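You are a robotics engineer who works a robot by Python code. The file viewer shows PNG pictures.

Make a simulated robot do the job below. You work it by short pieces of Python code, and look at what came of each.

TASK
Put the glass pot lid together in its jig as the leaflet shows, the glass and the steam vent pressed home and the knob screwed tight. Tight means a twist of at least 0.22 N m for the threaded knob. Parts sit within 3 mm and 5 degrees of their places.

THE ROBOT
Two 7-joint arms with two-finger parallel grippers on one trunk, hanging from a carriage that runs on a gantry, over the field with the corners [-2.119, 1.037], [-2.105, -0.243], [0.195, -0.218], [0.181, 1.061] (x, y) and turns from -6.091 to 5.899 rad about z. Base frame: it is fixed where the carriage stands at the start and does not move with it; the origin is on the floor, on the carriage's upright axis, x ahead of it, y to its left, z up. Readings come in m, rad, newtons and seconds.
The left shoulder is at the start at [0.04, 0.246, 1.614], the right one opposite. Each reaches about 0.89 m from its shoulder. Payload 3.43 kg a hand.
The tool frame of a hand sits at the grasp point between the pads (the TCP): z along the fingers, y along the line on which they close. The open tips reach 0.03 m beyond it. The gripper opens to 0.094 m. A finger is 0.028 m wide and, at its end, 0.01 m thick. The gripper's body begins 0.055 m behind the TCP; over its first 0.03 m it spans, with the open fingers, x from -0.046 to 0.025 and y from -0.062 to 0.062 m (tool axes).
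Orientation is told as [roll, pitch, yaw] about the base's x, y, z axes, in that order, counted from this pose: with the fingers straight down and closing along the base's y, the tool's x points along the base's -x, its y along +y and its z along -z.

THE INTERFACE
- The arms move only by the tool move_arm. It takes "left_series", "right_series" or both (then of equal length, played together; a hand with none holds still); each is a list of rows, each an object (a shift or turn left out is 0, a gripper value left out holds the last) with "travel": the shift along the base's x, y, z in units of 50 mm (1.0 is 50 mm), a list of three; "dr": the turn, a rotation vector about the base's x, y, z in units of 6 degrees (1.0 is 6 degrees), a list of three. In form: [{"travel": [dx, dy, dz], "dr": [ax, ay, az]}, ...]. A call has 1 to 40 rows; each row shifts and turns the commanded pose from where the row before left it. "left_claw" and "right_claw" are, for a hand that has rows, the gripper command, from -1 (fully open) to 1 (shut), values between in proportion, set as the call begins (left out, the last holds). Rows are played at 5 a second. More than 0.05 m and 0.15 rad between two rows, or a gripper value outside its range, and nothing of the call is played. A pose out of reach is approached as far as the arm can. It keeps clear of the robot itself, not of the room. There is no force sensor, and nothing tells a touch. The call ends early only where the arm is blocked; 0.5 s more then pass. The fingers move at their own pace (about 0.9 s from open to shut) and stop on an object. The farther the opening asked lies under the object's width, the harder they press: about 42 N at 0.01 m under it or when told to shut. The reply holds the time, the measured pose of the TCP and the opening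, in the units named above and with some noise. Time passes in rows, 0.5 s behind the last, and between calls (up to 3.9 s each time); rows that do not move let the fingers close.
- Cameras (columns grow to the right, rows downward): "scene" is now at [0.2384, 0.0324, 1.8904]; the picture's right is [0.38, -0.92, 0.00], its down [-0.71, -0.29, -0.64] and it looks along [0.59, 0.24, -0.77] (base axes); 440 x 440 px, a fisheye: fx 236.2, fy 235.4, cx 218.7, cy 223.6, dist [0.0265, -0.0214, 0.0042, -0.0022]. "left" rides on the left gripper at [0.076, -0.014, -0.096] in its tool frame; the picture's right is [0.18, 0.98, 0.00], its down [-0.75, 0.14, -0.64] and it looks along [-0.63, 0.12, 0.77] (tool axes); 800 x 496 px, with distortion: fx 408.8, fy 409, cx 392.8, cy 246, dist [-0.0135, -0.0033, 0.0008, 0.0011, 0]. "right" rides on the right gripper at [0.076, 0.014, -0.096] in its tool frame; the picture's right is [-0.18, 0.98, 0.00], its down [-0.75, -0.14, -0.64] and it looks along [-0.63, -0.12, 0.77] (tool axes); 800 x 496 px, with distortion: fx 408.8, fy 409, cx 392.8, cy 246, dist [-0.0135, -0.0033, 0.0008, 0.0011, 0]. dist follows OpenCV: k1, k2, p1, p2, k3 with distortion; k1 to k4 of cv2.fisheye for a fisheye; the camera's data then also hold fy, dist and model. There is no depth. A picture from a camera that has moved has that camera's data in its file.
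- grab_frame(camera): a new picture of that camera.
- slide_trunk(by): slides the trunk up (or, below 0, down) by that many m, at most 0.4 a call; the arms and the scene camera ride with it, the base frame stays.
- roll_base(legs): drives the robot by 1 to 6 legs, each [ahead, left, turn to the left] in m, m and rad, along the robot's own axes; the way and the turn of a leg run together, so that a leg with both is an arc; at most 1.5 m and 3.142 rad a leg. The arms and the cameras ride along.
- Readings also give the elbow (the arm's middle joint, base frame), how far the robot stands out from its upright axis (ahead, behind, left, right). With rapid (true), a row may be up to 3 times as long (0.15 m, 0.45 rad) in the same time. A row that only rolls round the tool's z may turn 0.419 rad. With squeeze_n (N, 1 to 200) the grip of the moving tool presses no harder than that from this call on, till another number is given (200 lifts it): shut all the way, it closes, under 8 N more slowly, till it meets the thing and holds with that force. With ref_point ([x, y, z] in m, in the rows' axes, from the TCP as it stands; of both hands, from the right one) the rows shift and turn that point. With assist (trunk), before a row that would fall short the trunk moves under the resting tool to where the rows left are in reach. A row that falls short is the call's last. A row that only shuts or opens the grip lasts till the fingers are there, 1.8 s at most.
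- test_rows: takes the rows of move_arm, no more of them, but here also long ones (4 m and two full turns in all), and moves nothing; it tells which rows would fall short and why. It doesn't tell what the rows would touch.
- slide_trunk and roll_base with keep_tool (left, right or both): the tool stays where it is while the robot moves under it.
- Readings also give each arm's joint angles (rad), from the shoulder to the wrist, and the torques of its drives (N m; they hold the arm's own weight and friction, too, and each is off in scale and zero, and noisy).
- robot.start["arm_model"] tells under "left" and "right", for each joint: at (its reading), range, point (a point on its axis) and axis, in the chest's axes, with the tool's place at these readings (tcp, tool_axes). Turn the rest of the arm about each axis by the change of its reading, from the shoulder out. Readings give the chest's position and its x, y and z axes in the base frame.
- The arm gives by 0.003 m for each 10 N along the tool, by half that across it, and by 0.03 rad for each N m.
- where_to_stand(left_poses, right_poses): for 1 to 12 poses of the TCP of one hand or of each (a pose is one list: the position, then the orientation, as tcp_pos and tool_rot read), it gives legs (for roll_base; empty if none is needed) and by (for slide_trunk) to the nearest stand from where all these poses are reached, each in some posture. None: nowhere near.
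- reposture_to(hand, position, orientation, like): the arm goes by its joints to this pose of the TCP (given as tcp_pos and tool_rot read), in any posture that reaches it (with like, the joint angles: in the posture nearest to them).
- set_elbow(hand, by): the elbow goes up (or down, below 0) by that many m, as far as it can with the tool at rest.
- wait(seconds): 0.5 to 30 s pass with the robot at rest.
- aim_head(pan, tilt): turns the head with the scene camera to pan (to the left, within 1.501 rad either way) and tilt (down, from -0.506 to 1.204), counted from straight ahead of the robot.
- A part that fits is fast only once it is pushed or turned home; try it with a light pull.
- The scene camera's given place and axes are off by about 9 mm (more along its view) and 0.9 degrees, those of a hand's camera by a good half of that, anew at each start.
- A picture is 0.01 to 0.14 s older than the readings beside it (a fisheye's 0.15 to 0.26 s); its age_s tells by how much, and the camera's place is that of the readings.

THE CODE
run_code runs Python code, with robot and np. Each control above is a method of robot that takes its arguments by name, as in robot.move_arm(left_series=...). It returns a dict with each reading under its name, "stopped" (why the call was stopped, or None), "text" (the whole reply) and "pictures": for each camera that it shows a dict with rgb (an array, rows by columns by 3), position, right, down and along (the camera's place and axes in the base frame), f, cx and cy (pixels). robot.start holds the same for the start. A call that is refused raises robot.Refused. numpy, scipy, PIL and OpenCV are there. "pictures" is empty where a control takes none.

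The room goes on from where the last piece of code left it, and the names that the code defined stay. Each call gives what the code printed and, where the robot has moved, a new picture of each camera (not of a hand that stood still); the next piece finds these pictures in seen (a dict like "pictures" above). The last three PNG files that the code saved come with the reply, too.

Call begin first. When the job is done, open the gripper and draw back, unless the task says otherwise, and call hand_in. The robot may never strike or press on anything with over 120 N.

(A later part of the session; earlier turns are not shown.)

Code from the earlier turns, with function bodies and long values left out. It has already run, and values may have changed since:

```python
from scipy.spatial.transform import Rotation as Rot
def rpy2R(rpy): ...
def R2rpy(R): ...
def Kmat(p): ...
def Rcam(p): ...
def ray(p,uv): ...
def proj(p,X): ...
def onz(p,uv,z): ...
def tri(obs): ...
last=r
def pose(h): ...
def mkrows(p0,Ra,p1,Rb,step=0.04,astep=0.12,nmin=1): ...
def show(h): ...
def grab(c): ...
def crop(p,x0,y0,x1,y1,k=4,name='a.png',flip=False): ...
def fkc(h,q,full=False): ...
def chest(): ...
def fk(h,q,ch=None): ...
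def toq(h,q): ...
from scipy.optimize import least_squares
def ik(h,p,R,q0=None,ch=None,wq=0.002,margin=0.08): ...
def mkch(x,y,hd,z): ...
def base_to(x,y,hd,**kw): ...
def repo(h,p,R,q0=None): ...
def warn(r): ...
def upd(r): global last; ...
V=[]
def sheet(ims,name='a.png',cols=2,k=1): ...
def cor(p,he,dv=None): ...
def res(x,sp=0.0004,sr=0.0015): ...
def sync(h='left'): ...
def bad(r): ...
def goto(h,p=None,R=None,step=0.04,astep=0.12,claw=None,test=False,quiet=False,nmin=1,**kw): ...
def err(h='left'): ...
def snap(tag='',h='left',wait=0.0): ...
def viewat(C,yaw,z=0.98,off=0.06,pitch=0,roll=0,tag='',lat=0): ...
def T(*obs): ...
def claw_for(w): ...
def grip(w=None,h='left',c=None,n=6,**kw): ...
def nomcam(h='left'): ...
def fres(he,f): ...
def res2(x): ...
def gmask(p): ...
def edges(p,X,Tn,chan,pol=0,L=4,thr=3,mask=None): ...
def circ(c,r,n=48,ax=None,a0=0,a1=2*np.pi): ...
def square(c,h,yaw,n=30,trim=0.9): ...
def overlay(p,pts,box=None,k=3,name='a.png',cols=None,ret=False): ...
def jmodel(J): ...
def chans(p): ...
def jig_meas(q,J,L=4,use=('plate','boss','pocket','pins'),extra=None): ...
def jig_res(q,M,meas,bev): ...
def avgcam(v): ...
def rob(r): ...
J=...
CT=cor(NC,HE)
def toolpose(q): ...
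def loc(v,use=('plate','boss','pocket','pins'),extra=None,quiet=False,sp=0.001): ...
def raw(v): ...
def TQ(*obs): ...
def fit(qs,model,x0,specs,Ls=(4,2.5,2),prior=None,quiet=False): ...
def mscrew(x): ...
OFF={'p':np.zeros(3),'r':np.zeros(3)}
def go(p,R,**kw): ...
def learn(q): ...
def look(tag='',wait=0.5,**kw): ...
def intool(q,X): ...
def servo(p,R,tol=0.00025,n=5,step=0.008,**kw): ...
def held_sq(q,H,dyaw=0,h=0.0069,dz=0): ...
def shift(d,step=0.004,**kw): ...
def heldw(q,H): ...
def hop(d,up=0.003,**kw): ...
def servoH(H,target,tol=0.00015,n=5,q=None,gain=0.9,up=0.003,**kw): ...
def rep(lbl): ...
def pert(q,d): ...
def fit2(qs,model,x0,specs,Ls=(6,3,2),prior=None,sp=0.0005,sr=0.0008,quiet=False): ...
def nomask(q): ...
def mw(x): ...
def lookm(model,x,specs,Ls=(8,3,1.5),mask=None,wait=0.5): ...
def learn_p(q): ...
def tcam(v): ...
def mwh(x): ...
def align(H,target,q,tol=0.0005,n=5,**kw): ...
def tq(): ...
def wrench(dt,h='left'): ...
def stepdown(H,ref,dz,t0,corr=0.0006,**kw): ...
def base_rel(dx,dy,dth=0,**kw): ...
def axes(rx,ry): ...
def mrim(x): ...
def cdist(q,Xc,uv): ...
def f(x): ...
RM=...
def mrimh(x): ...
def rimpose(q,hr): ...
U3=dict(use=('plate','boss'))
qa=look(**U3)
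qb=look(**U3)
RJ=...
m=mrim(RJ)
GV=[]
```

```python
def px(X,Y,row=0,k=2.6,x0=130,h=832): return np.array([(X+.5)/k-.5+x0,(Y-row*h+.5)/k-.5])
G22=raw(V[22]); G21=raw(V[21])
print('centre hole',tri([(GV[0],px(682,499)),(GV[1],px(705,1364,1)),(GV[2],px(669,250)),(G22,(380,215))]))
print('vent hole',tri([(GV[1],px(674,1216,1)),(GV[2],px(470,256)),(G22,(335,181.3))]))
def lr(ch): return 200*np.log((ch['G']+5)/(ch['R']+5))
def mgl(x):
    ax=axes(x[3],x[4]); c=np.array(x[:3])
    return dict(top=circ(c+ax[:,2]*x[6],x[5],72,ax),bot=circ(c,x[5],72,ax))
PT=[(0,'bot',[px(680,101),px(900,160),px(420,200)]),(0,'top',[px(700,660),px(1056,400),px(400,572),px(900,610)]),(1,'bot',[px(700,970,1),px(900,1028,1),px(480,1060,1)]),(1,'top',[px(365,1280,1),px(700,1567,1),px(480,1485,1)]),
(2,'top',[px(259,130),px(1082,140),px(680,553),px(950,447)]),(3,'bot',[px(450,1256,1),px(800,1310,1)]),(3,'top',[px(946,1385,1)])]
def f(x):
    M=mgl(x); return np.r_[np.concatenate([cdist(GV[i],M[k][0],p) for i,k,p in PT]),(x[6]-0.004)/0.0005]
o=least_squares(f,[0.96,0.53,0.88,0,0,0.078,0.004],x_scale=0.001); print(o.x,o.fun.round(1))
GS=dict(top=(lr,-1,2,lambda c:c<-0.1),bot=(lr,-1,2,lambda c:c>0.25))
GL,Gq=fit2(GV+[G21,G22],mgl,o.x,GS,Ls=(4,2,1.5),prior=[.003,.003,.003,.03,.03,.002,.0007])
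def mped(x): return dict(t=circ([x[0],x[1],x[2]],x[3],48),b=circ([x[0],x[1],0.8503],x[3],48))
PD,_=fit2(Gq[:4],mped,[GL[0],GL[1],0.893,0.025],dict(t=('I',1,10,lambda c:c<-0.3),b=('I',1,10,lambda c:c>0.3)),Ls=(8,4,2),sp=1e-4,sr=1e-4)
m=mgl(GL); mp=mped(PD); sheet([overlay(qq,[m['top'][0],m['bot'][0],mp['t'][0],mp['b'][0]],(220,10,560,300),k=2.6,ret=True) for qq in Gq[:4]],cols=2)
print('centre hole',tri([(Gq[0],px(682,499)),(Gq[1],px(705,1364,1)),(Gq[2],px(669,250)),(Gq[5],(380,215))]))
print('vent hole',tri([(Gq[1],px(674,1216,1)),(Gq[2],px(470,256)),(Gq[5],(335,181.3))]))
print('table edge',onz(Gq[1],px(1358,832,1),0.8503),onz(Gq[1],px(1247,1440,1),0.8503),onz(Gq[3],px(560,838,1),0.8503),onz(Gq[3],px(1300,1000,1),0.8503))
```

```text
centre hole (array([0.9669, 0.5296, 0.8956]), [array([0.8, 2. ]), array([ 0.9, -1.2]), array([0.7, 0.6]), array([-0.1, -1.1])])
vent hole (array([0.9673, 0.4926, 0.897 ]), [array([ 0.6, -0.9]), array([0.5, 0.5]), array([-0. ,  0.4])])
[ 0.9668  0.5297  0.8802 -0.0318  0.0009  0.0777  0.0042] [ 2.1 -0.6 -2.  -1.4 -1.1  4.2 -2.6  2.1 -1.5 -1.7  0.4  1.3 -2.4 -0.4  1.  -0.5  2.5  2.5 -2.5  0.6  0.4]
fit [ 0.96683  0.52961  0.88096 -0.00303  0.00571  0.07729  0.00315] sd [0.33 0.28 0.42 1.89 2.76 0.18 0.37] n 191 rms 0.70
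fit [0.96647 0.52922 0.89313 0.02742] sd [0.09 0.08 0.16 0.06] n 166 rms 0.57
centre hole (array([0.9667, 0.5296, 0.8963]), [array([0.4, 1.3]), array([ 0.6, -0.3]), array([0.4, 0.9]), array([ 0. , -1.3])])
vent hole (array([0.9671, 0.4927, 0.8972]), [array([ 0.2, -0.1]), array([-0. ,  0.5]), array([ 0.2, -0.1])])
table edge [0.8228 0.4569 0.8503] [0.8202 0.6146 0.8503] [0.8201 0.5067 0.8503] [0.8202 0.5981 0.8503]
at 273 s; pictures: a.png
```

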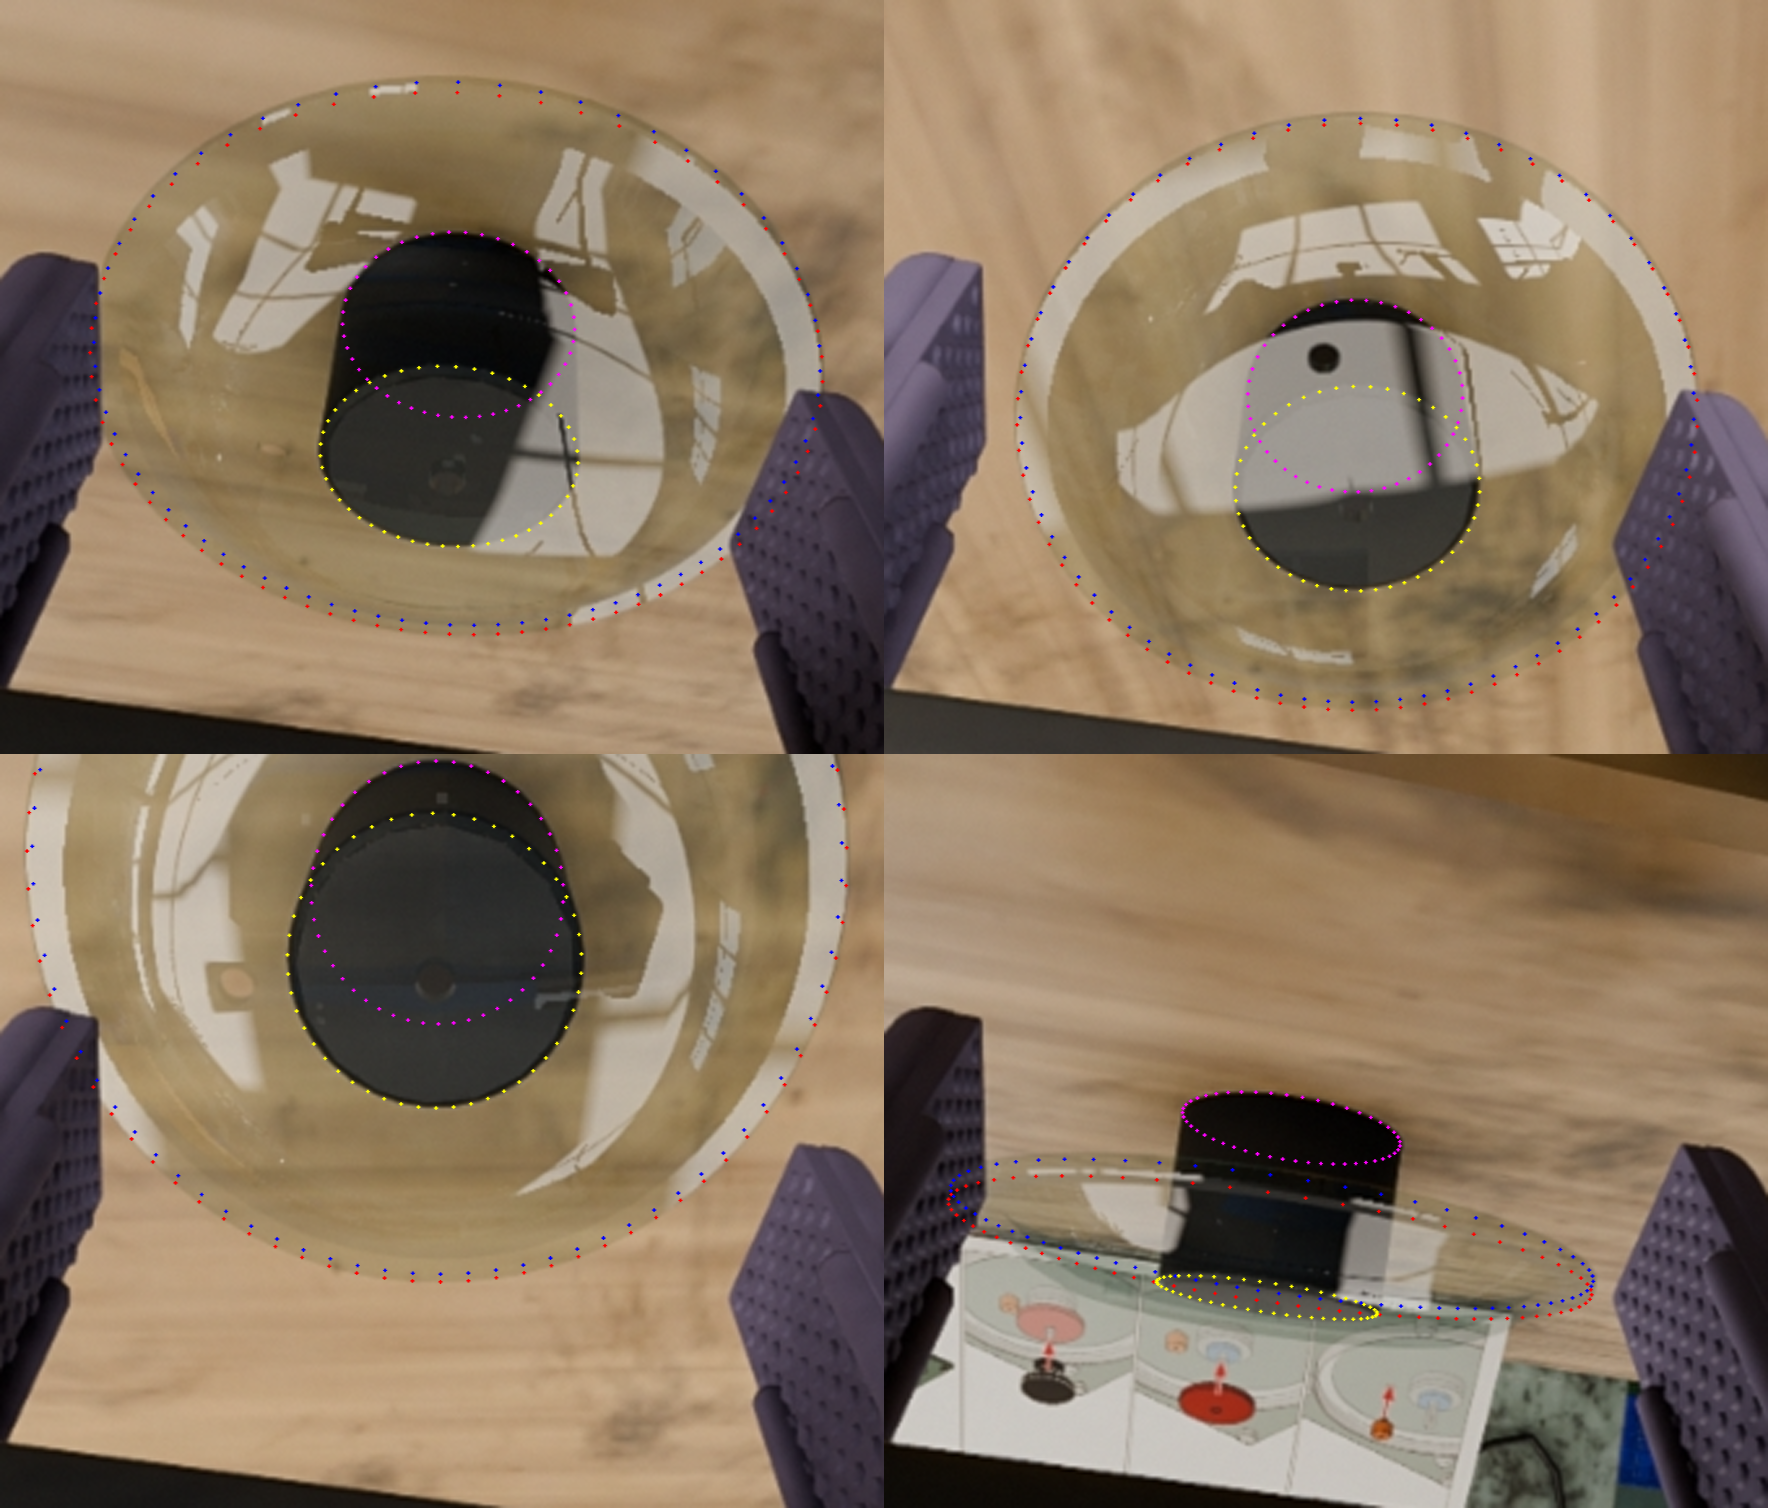

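```python
def onx(uv,x): d=ray(CT,uv); o=CT['position']; return o+d*(x-o[0])/d[0]
for n,uv in dict(tipA=(371,133),roundA=(364.5,146),preStepA=(362,170),stepA=(352,173),midA=(346,215),baseA=(336,274),carA=(328,278),tipB=(416,139),roundB=(426,154),preStepB=(427,180),stepB=(443,187),midB=(447,222),baseB=(459,291),carB=(469,296)).items():
    print(n,onx(uv,0.014)*1000)
def onzt(uv,z): d=ray(CT,uv); o=CT['position']; return o+d*(z-o[2])/d[2]
for n,uv in dict(hA=(126,264),hB=(656,332),hA2=(54,362),hB2=(714,431)).items(): print(n,onzt(uv,-0.055)*1000,onx(uv,0.025)*1000,onx(uv,0.02)*1000)
crop(seen['scene'],100,220,220,340,k=9)
def Rh(pitch,yaw=0,roll=0):
    # fingers pointing along +X, pitched down by pitch; tool y points down
    R=np.array([[0,0,1],[-1,0,0],[0,-1,0.]])
    return Rot.from_euler('z',yaw).as_matrix()@Rot.from_euler('y',pitch).as_matrix()@Rot.from_euler('x',roll).as_matrix()@R
print(np.linalg.det(Rh(0)),R2rpy(Rh(0)))
for z in (1.25,1.3,1.35):
  ch=mkch(0.187,0.15,0,z)
  for p,pt in (([0.80,0.53,0.882],0),([0.866,0.53,0.882],0),([0.866,0.53,0.94],0),([0.89,0.26,0.93],0.1),([0.89,0.26,0.9],0.2),([0.91,0.26,0.92],0.8)):
    q_,e=ik('left',p,Rh(pt),q0=[0.2,0.1,0,1.2,0,0,1.57*1],ch=ch); print(z,p,pt,q_.round(2),round(e,4))
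```

```text
tipA [14.     -9.2345 27.034 ]
roundA [ 14.     -10.9004  16.8071]
preStepA [ 14.     -10.803    1.6472]
stepA [ 14.     -13.5321  -0.955 ]
midA [ 14.     -13.4401 -21.2777]
baseA [ 14.     -13.6766 -42.1934]
carA [ 14.     -15.1662 -43.6602]
tipB [14.      6.5027 28.7189]
roundB [14.      9.454  18.8331]
preStepB [14.      8.7211  2.2505]
stepB [14.     13.4192 -0.2015]
midB [ 14.      12.8483 -17.4735]
baseB [ 14.      12.9736 -42.1996]
carB [ 14.      15.0701 -43.2888]
hA [ 22.4096 -47.4445 -55.    ] [ 25.     -45.7576 -57.3911] [ 20.     -49.0138 -52.7757]
hB [ 23.0516  47.4763 -55.    ] [ 25.      45.1844 -56.8209] [ 20.      51.0658 -52.1482]
hA2 [-10.1216 -68.9004 -55.    ] [ 25.     -45.9158 -74.9953] [ 20.     -49.1879 -72.1487]
hB2 [-10.6468  86.7909 -55.    ] [ 25.      44.9959 -75.1694] [ 20.      50.8582 -72.3404]
1.0 [-1.5708  0.      1.5708]
1.25 [0.8, 0.53, 0.882] 0 [-0.01  0.22  0.16  1.53 -0.16  0.05  1.78] 0.0
1.25 [0.866, 0.53, 0.882] 0 [ 0.2   0.22  0.12  1.29 -0.16  0.08  1.75] 0.0
1.25 [0.866, 0.53, 0.94] 0 [ 0.19  0.23  0.14  1.46 -0.18 -0.08  1.79] 0.0
1.25 [0.89, 0.26, 0.93] 0.1 [ 0.27 -0.2  -0.18  1.38  0.25 -0.18  1.4 ] 0.0
1.25 [0.89, 0.26, 0.9] 0.2 [ 0.28 -0.2  -0.18  1.34  0.26 -0.25  1.41] 0.0
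1.25 [0.91, 0.26, 0.92] 0.8 [ 0.59 -0.1  -0.31  1.26  0.34 -1.09  1.56] 0.0
1.3 [0.8, 0.53, 0.882] 0 [ 0.02  0.21  0.14  1.36 -0.14  0.19  1.75] 0.0
1.3 [0.866, 0.53, 0.882] 0 [ 0.24  0.22  0.09  1.11 -0.15  0.23  1.73] 0.0
1.3 [0.866, 0.53, 0.94] 0 [ 0.19  0.22  0.12  1.32 -0.16  0.06  1.76] 0.0
1.3 [0.89, 0.26, 0.93] 0.1 [ 0.28 -0.2  -0.16  1.24  0.22 -0.05  1.43] 0.0
1.3 [0.89, 0.26, 0.9] 0.2 [ 0.29 -0.21 -0.15  1.19  0.23 -0.11  1.44] 0.0
1.3 [0.91, 0.26, 0.92] 0.8 [ 0.55 -0.15 -0.26  1.16  0.34 -0.95  1.52] 0.0
1.35 [0.8, 0.53, 0.882] 0 [ 0.07  0.21  0.11  1.16 -0.13  0.34  1.73] 0.0
1.35 [0.866, 0.53, 0.882] 0 [ 0.31  0.21  0.06  0.86 -0.13  0.4   1.7 ] 0.0
1.35 [0.866, 0.53, 0.94] 0 [ 0.23  0.22  0.1   1.14 -0.15  0.2   1.73] 0.0
1.35 [0.89, 0.26, 0.93] 0.1 [ 0.31 -0.21 -0.12  1.05  0.2   0.1   1.45] 0.0
1.35 [0.89, 0.26, 0.9] 0.2 [ 0.34 -0.21 -0.11  0.99  0.2   0.05  1.46] 0.0
1.35 [0.91, 0.26, 0.92] 0.8 [ 0.55 -0.17 -0.2   1.02  0.31 -0.81  1.51] 0.0
at 273 s; pictures: a.png
```

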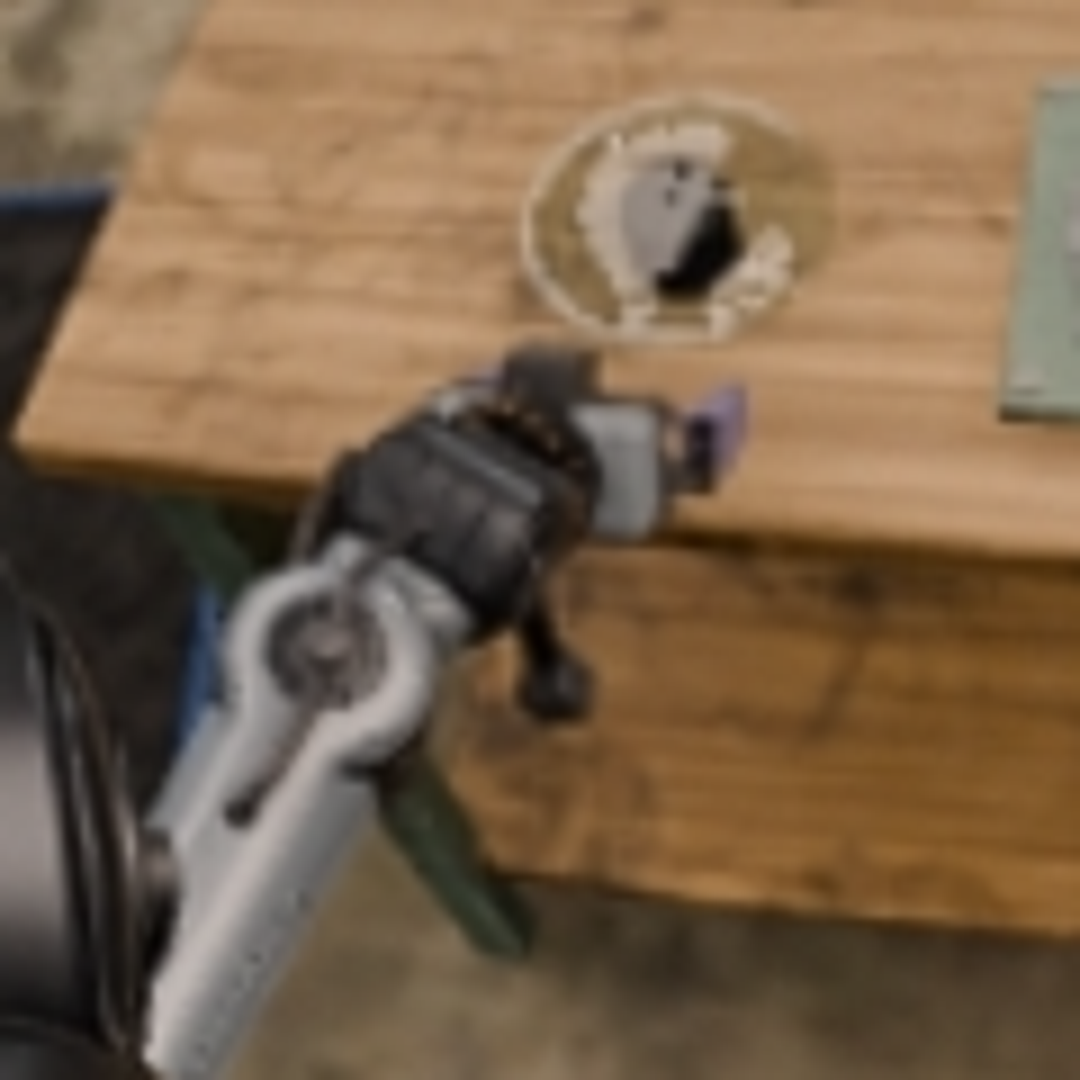

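```python
go([0.78,0.50,0.99],[0,-0.8,0.0])
r=upd(robot.roll_base(legs=[[0,0,1.056]],keep_tool='left')); sync(); show('left'); print(r['robot x, y, heading'])
```

```text
left cmd [0.78 0.5  0.99] [ 0.  -0.8  0. ] | read-cmd mm [-0.7  0.8 -0.6] mrad [ 2.  2. -2.] w 0.0936 q [-0.614, -0.192, 0.815, 2.253, -0.056, -0.927, 0.457]
left pos [0.7789, 0.4953, 0.9905] rot [0.005, -0.796, -0.009] w 0.0936 
   q [0.145, -0.108, -0.356, 1.634, 0.55, -0.965, -0.239] tq [13.83, -4.77, -0.51, 8.29, -0.37, 0.68, -0.06] elbow [0.3063, 0.5836, 1.0724]
[0.1841, 0.3916, -0.008]
at 283 s; pictures: scene, right, left
```

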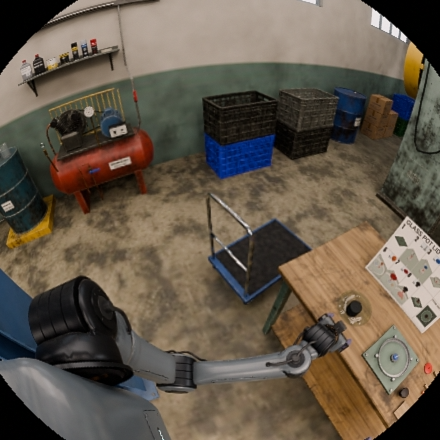

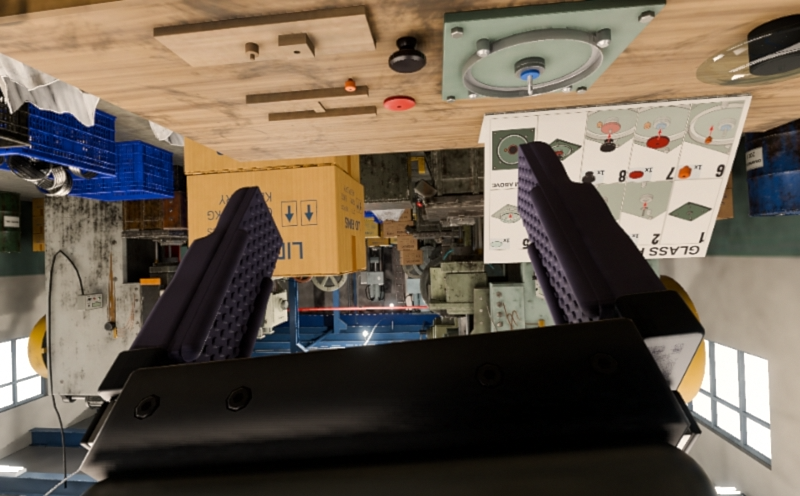

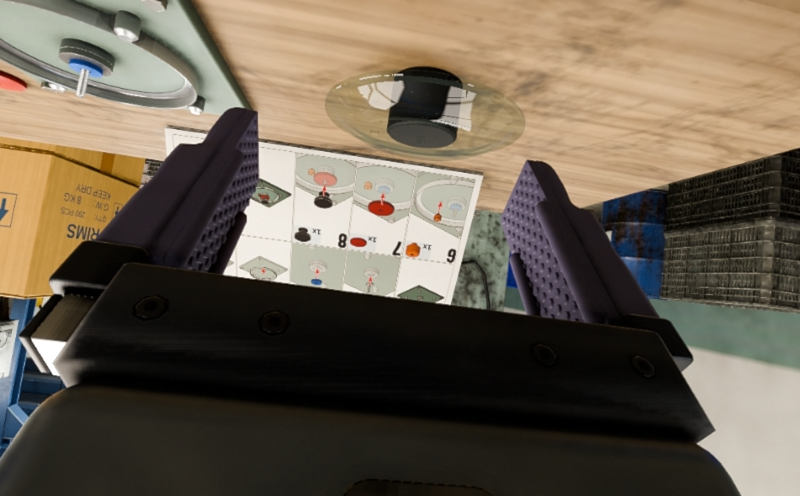

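```python
upd(robot.aim_head(pan=0.1,tilt=0.85))
base_rel(0,-0.17)
go([0.76,0.45,1.02],Rh(0.5))
go([0.75,0.53,1.02],Rh(0.0),claw=claw_for(0.02))
upd(robot.slide_trunk(by=-0.09)); sync(); show('left'); show('right'); print(last['chest position'])
go([0.80,0.53,0.895],Rh(0.0),step=0.02)
v=snap('side',wait=0.5); q=raw(v)
m=mgl(GL); mp=mped(PD); overlay(q,[m['top'][0],m['bot'][0],mp['t'][0],mp['b'][0]],(200,0,650,300),k=3.4)
```

```text
[0.1817, 0.2116, -0.013] [0.185, 0.2149, 1.3998]
left cmd [0.76 0.45 1.02] [-1.0708  0.      1.5708] | read-cmd mm [-0.7  0.7  1.6] mrad [ 3.  2. -1.] w 0.0936 q [-0.065, -0.173, 0.108, 1.873, -0.023, -0.731, 1.388]
left cmd [0.75 0.53 1.02] [-1.5708  0.      1.5708] | read-cmd mm [-0.6  1.6  0.1] mrad [-0. -3. -2.] w 0.0205 q [-0.136, -0.058, 0.298, 1.688, -0.293, 0.028, 1.548]
left pos [0.7499, 0.5305, 0.9308] rot [-1.574, 0.0, 1.569] w 0.0205 
   q [-0.138, -0.051, 0.291, 1.689, -0.284, 0.026, 1.555] tq [9.39, 2.18, -0.07, 8.68, -0.12, 1.07, -0.12] elbow [0.2107, 0.451, 0.9687]
right pos [0.6131, -0.0525, 0.9972] rot [-0.145, -0.843, 0.131] w 0.0941 
   q [-0.349, 0.117, -0.028, 2.402, 0.066, -1.203, -0.035] tq [2.77, 1.74, 0.66, 9.63, 0.13, 0.81, -0.05] elbow [0.138, -0.0688, 0.9857]
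[0.1852, 0.214, 1.3099]
left cmd [0.8   0.53  0.895] [-1.5708  0.      1.5708] | read-cmd mm [-1.9  0.2  1.8] mrad [ 1.  4. -1.] w 0.0205 q [0.017, -0.023, 0.272, 1.433, -0.264, 0.113, 1.513]
at 295 s; pictures: scene, right, left, a.png
```

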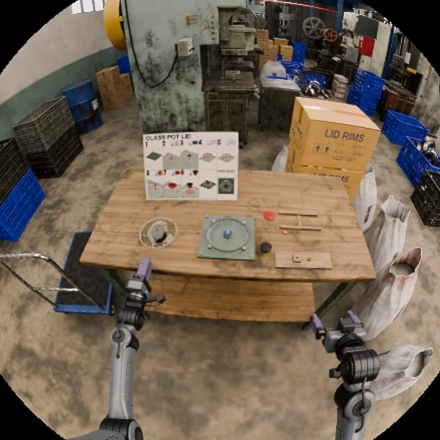

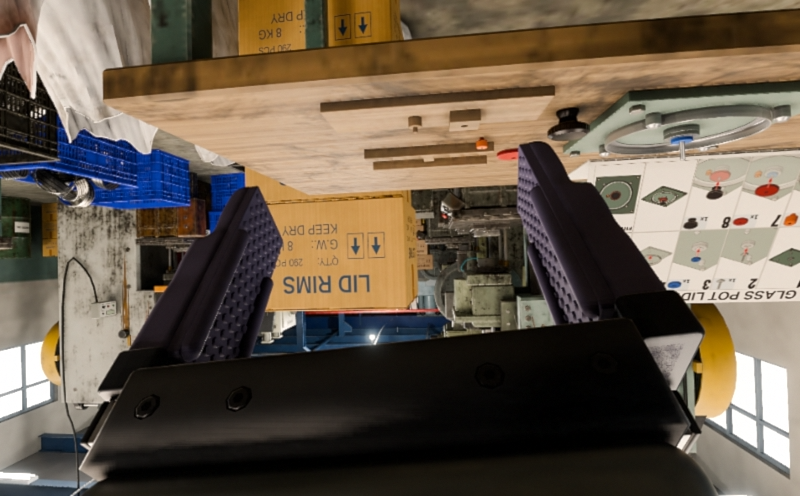

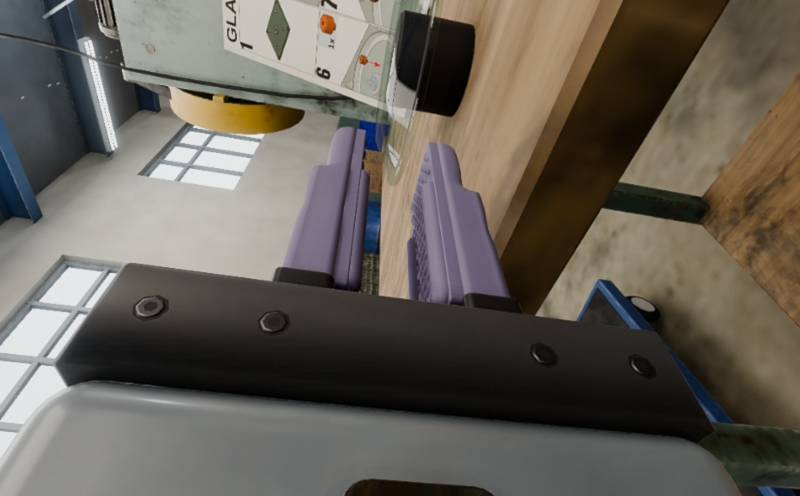

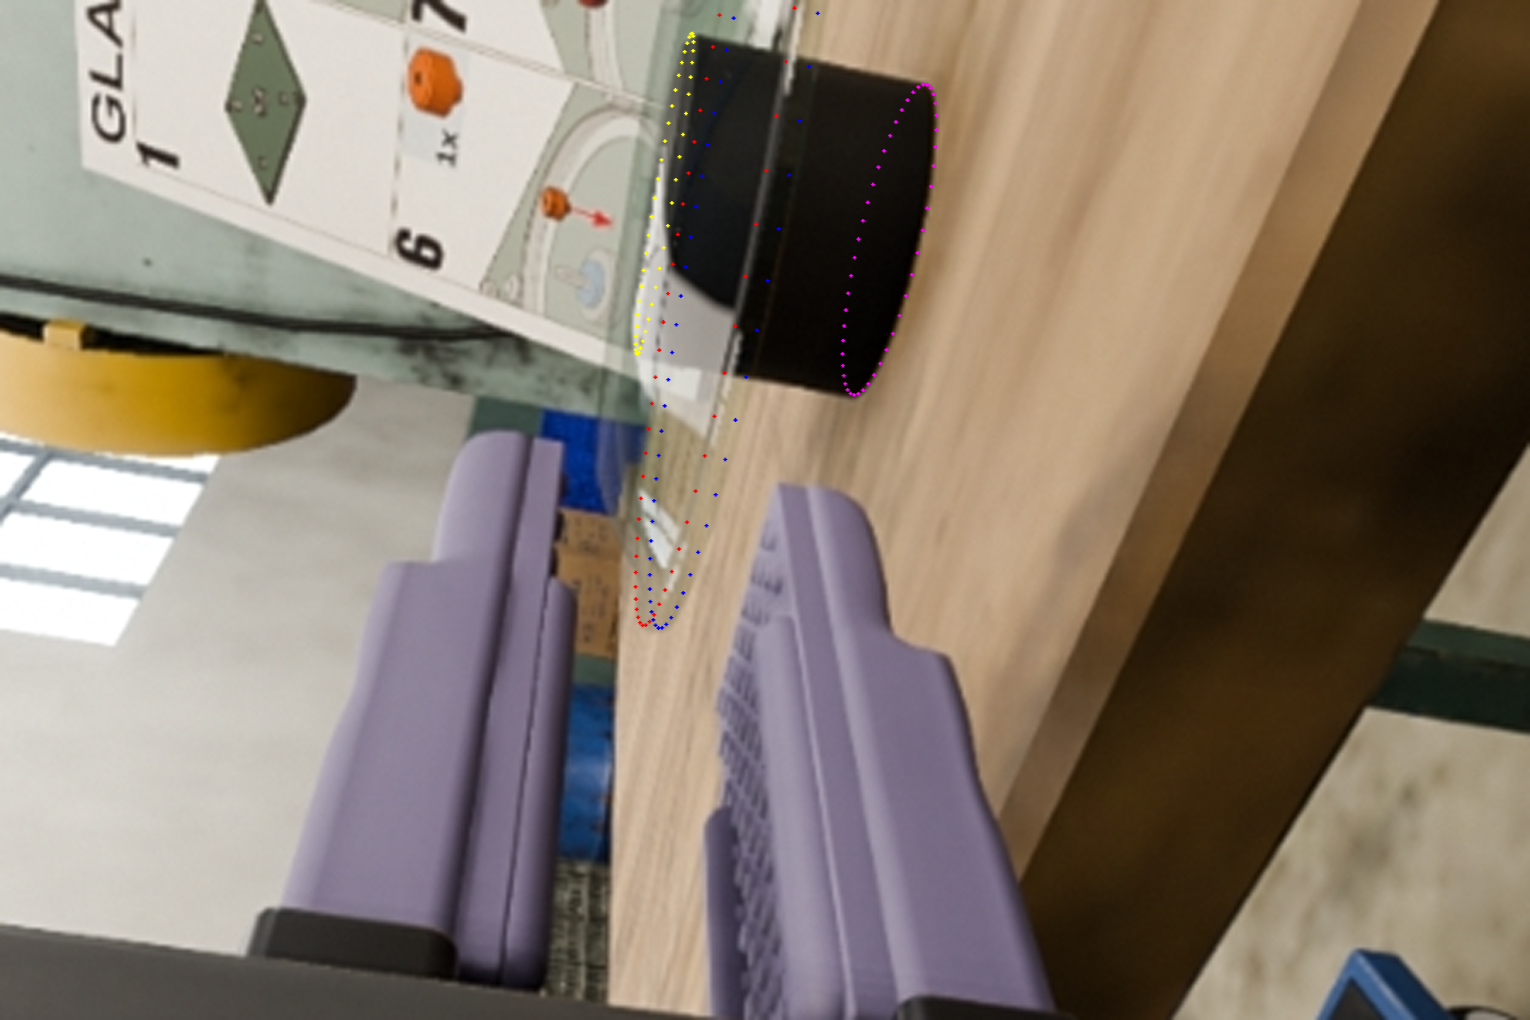

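```python
sync('right')
goto('right',[0.72,0.05,1.04],[0,-0.7,0.4])
goto('right',[0.83,0.33,1.0],[0,-0.35,1.05])
def lookped():
    q=raw(snap('side',wait=0.5))
    _,(q,)=fit2([q],lambda x:dict(mped(PD),**mgl(GL)),[0.],dict(b=('I',1,10,lambda c:c>0.15),bot=(lr,-1,2,lambda c:c>0.3)),Ls=(3,2),prior=[1],sp=0.0007,sr=0.001,quiet=True); return q
go([0.845,0.5296,0.8823],Rh(0.0),step=0.015,claw=claw_for(0.018))
v=snap('side',wait=0.5); q=raw(v); print(q['T'][0],Rot.from_matrix(q['T'][1]@Rh(0).T).as_rotvec())
overlay(q,[m['top'][0],m['bot'][0],mp['t'][0],mp['b'][0]],(280,0,560,260),k=4.5)
```

```text
right cmd [0.72 0.05 1.04] [ 0.  -0.7  0.4] | read-cmd mm [ 0.3 -2.1 -0.2] mrad [ 1. -1. -5.] w 0.0941 q [0.949, 0.84, -0.976, 2.025, -1.154, -0.681, 1.925]
right cmd [0.83 0.33 1.  ] [ 0.   -0.35  1.05] | read-cmd mm [-0.1  0.7  0. ] mrad [ 0.  2. -2.] w 0.0941 q [1.501, -0.393, -1.866, 0.284, -1.08, 0.346, 1.319]
left cmd [0.845  0.5296 0.8823] [-1.5708  0.      1.5708] | read-cmd mm [-1.1  2.1  0.3] mrad [-0.  8.  3.] w 0.0183 q [0.164, 0.002, 0.26, 1.222, -0.244, 0.168, 1.487]
[0.8442 0.5306 0.8825] [-0.0011  0.0078  0.0036]
at 305 s; pictures: scene, right, left, a.png
```

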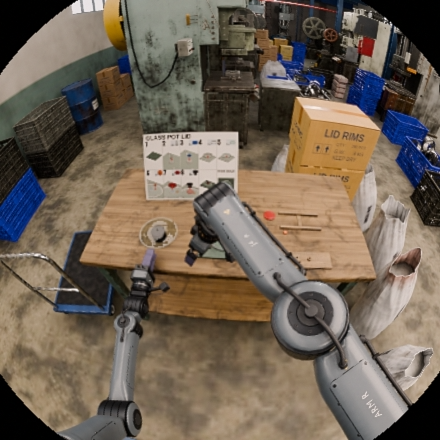

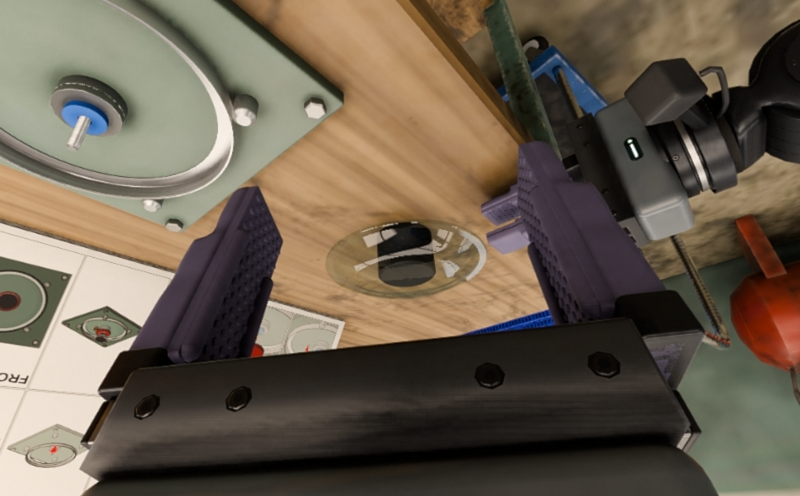

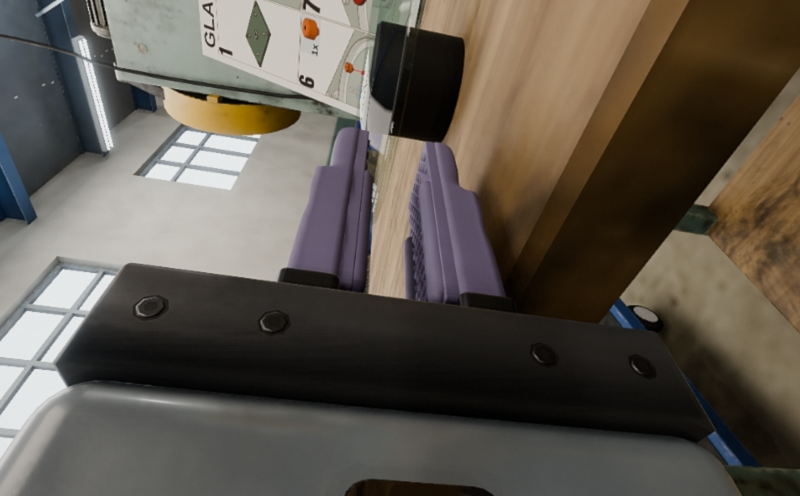

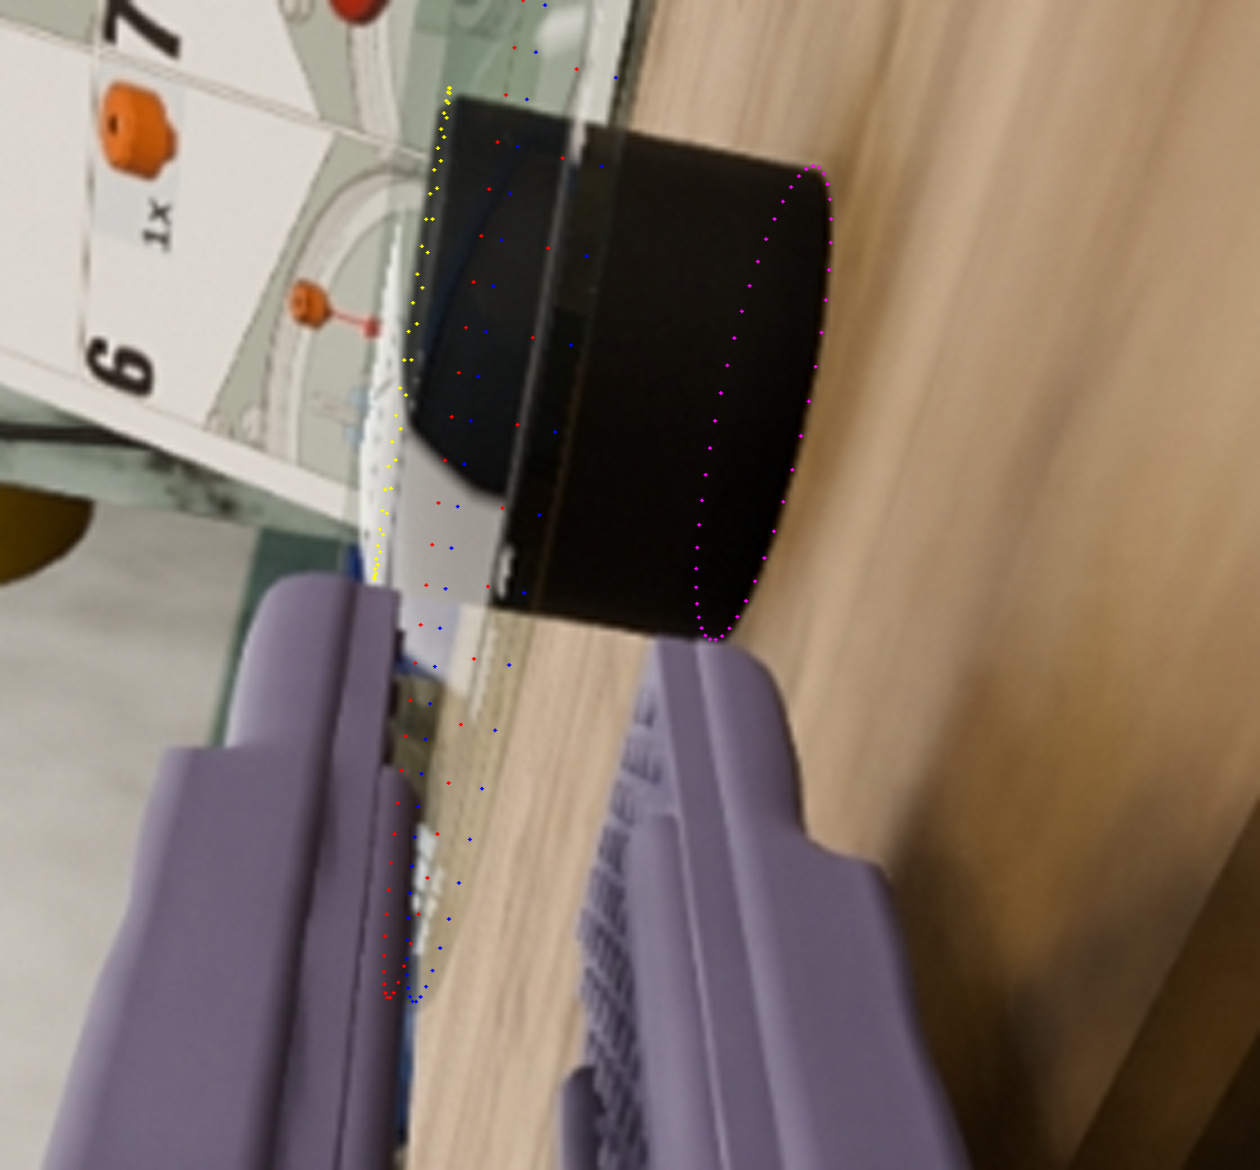

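```python
qs_=raw(V[-2])
for uv in ((200+1357/3.4,0),(200+1003/3.4,815/3.4)): print('top edge',onz(qs_,uv,0.8503))
for uv in ((200+1441/3.4,0),(200+1022/3.4,877/3.4)): print('outer',[onz(qs_,uv,z) for z in (0.8503,0.847,0.844)])
OFF['p']=np.array([0.0012,-0.001,-0.0006]); OFF['r']=np.array([0,-0.005,-0.002])
t0=tq()
for x in (0.855,0.861,0.8657):
    go([x,0.5296,0.8813],Rh(0.0),step=0.004); print(wrench(tq()-t0).round(1))
v=snap('side',wait=0.5); q=raw(v); print(q['T'][0],Rot.from_matrix(q['T'][1]@Rh(0).T).as_rotvec())
GL2=GL.copy(); GL2[2:]=[0.8795,0,0,0.0778,0.004]; m=mgl(GL2)
overlay(q,[m['top'][0],m['bot'][0],mp['t'][0],mp['b'][0]],(280,0,560,260),k=4.5)
pr=grab('right'); crop(pr,400,170,560,300,k=7,name='b.png',flip=True)
```

```text
top edge [0.8219 0.4643 0.8503]
top edge [0.8189 0.5477 0.8503]
outer [array([0.8092, 0.4622, 0.8503]), array([0.8155, 0.4626, 0.847 ]), array([0.8213, 0.4629, 0.844 ])]
outer [array([0.8082, 0.5477, 0.8503]), array([0.8145, 0.5528, 0.847 ]), array([0.8202, 0.5575, 0.844 ])]
left cmd [0.8562 0.5286 0.8807] [-1.5758 -0.      1.5688] | read-cmd mm [-1.4  0.8  0.5] mrad [1. 4. 6.] w 0.0183 q [0.201, 0.005, 0.255, 1.166, -0.241, 0.194, 1.478]
[-1.  -0.4  0.1 -0.  -0.1  0.1]
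left cmd [0.8622 0.5286 0.8807] [-1.5758 -0.      1.5688] | read-cmd mm [-0.7 -0.1  0.2] mrad [1. 4. 6.] w 0.0183 q [0.222, 0.009, 0.253, 1.138, -0.239, 0.201, 1.475]
[-1.4 -0.5 -0.2 -0.  -0.2  0.1]
left cmd [0.8669 0.5286 0.8807] [-1.5758 -0.      1.5688] | read-cmd mm [-0.7  0.2 -1.5] mrad [1. 6. 6.] w 0.0183 q [0.239, 0.012, 0.251, 1.112, -0.237, 0.208, 1.473]
[-4.3 -1.   1.4 -0.   0.3  0.3]
[0.8666 0.5292 0.88  ] [-0.0007  0.0001  0.0046]
at 308 s; pictures: scene, left, a.png, b.png
```

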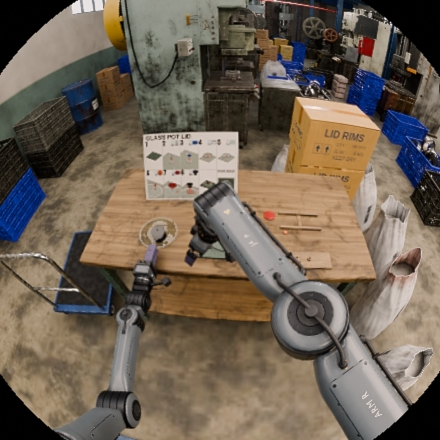

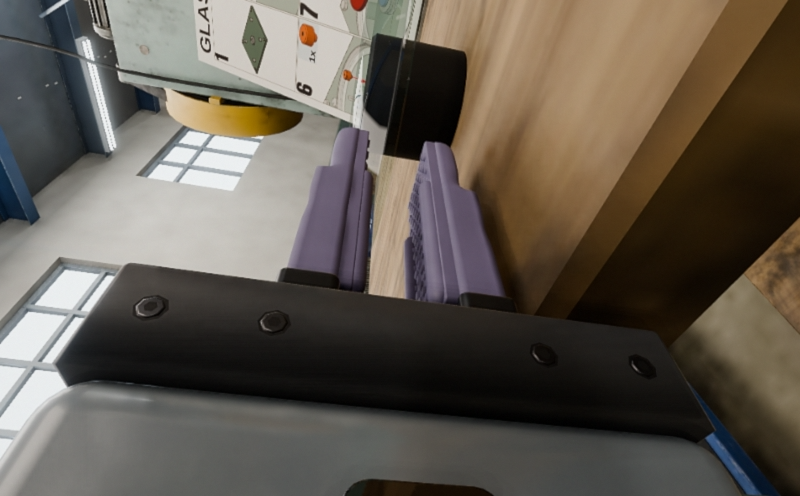

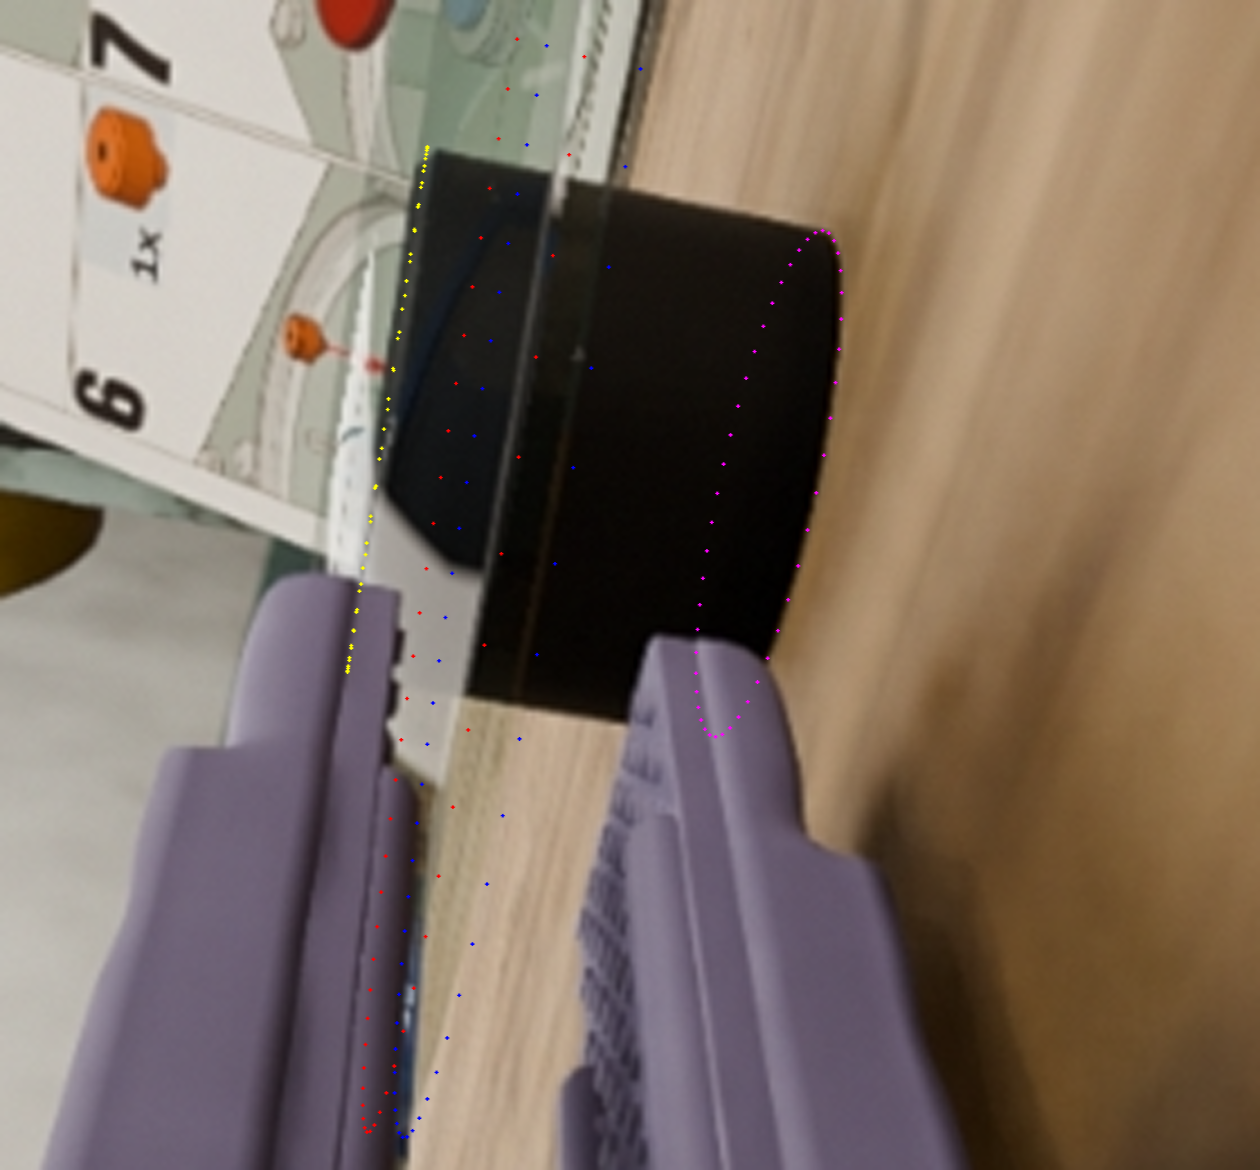

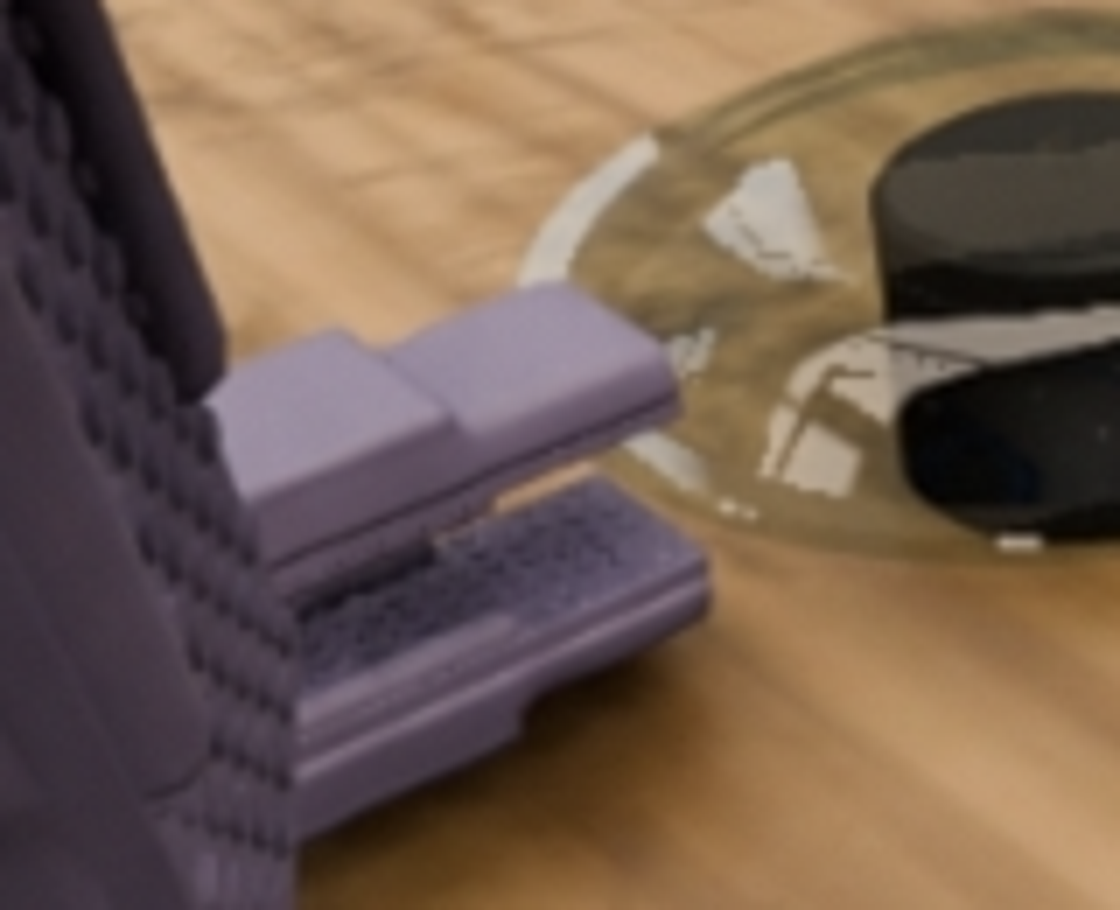

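```python
def oncyl(q,uv,c,R):
    d=ray(q,uv); o=q['position']; a=d[:2]@d[:2]; b=2*d[:2]@(o[:2]-c[:2]); cc=(o[:2]-c[:2])@(o[:2]-c[:2])-R*R
    return o+d*(-b-np.sqrt(b*b-4*a*cc))/(2*a)
def cp(X,Y,x0=280,y0=0,k=4.5): return ((X+.5)/k-.5+x0,(Y+.5)/k-.5+y0)
for uv in ((545,560),(577,355),(521,690),(487,560),(525,355),(465,690)):
    X=oncyl(q,cp(*uv),GL,0.0778); print(X,intool(q,X))
shift([-0.001,0,0.002]); print(wrench(tq()-t0).round(1))
v=snap('side',wait=0.5); q=raw(v); print(q['T'][0],Rot.from_matrix(q['T'][1]@Rh(0).T).as_rotvec())
qt=tcam(v)
GT=np.array([0,0.002,0.030-0.007+0.0778])
def mglt(x):
    ax=Rot.from_rotvec([x[3],0,x[4]]).as_matrix()@np.array([[0,1,0],[0,0,-1],[-1,0,0.]]); c=np.array(x[:3])
    return dict(top=circ(c+ax[:,2]*0.004,0.0778,144,ax),bot=circ(c,0.0778,144,ax),hole=circ(c+ax[:,2]*0.018,0.0035,16,ax))
m=mglt([*GT,0,0]); overlay(qt,[m['top'][0],m['bot'][0]],(280,0,560,260),k=4.5)
```

```text
[0.8917 0.5094 0.8802] [ 0.0199 -0.0002  0.025 ]
[0.8966 0.4961 0.8806] [ 0.0332 -0.0006  0.0298]
[0.8898 0.519  0.8801] [ 0.0103 -0.0001  0.0231]
[0.8915 0.5101 0.8844] [ 0.0192 -0.0044  0.0248]
[0.8963 0.4968 0.8842] [ 0.0326 -0.0042  0.0295]
[0.8897 0.5198 0.8843] [ 0.0095 -0.0042  0.023 ]
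[-4.5 -0.5  2.5 -0.   0.5  0.2]
[0.8654 0.5294 0.8822] [0.0001 0.0007 0.0034]
at 309 s; pictures: scene, a.png
```

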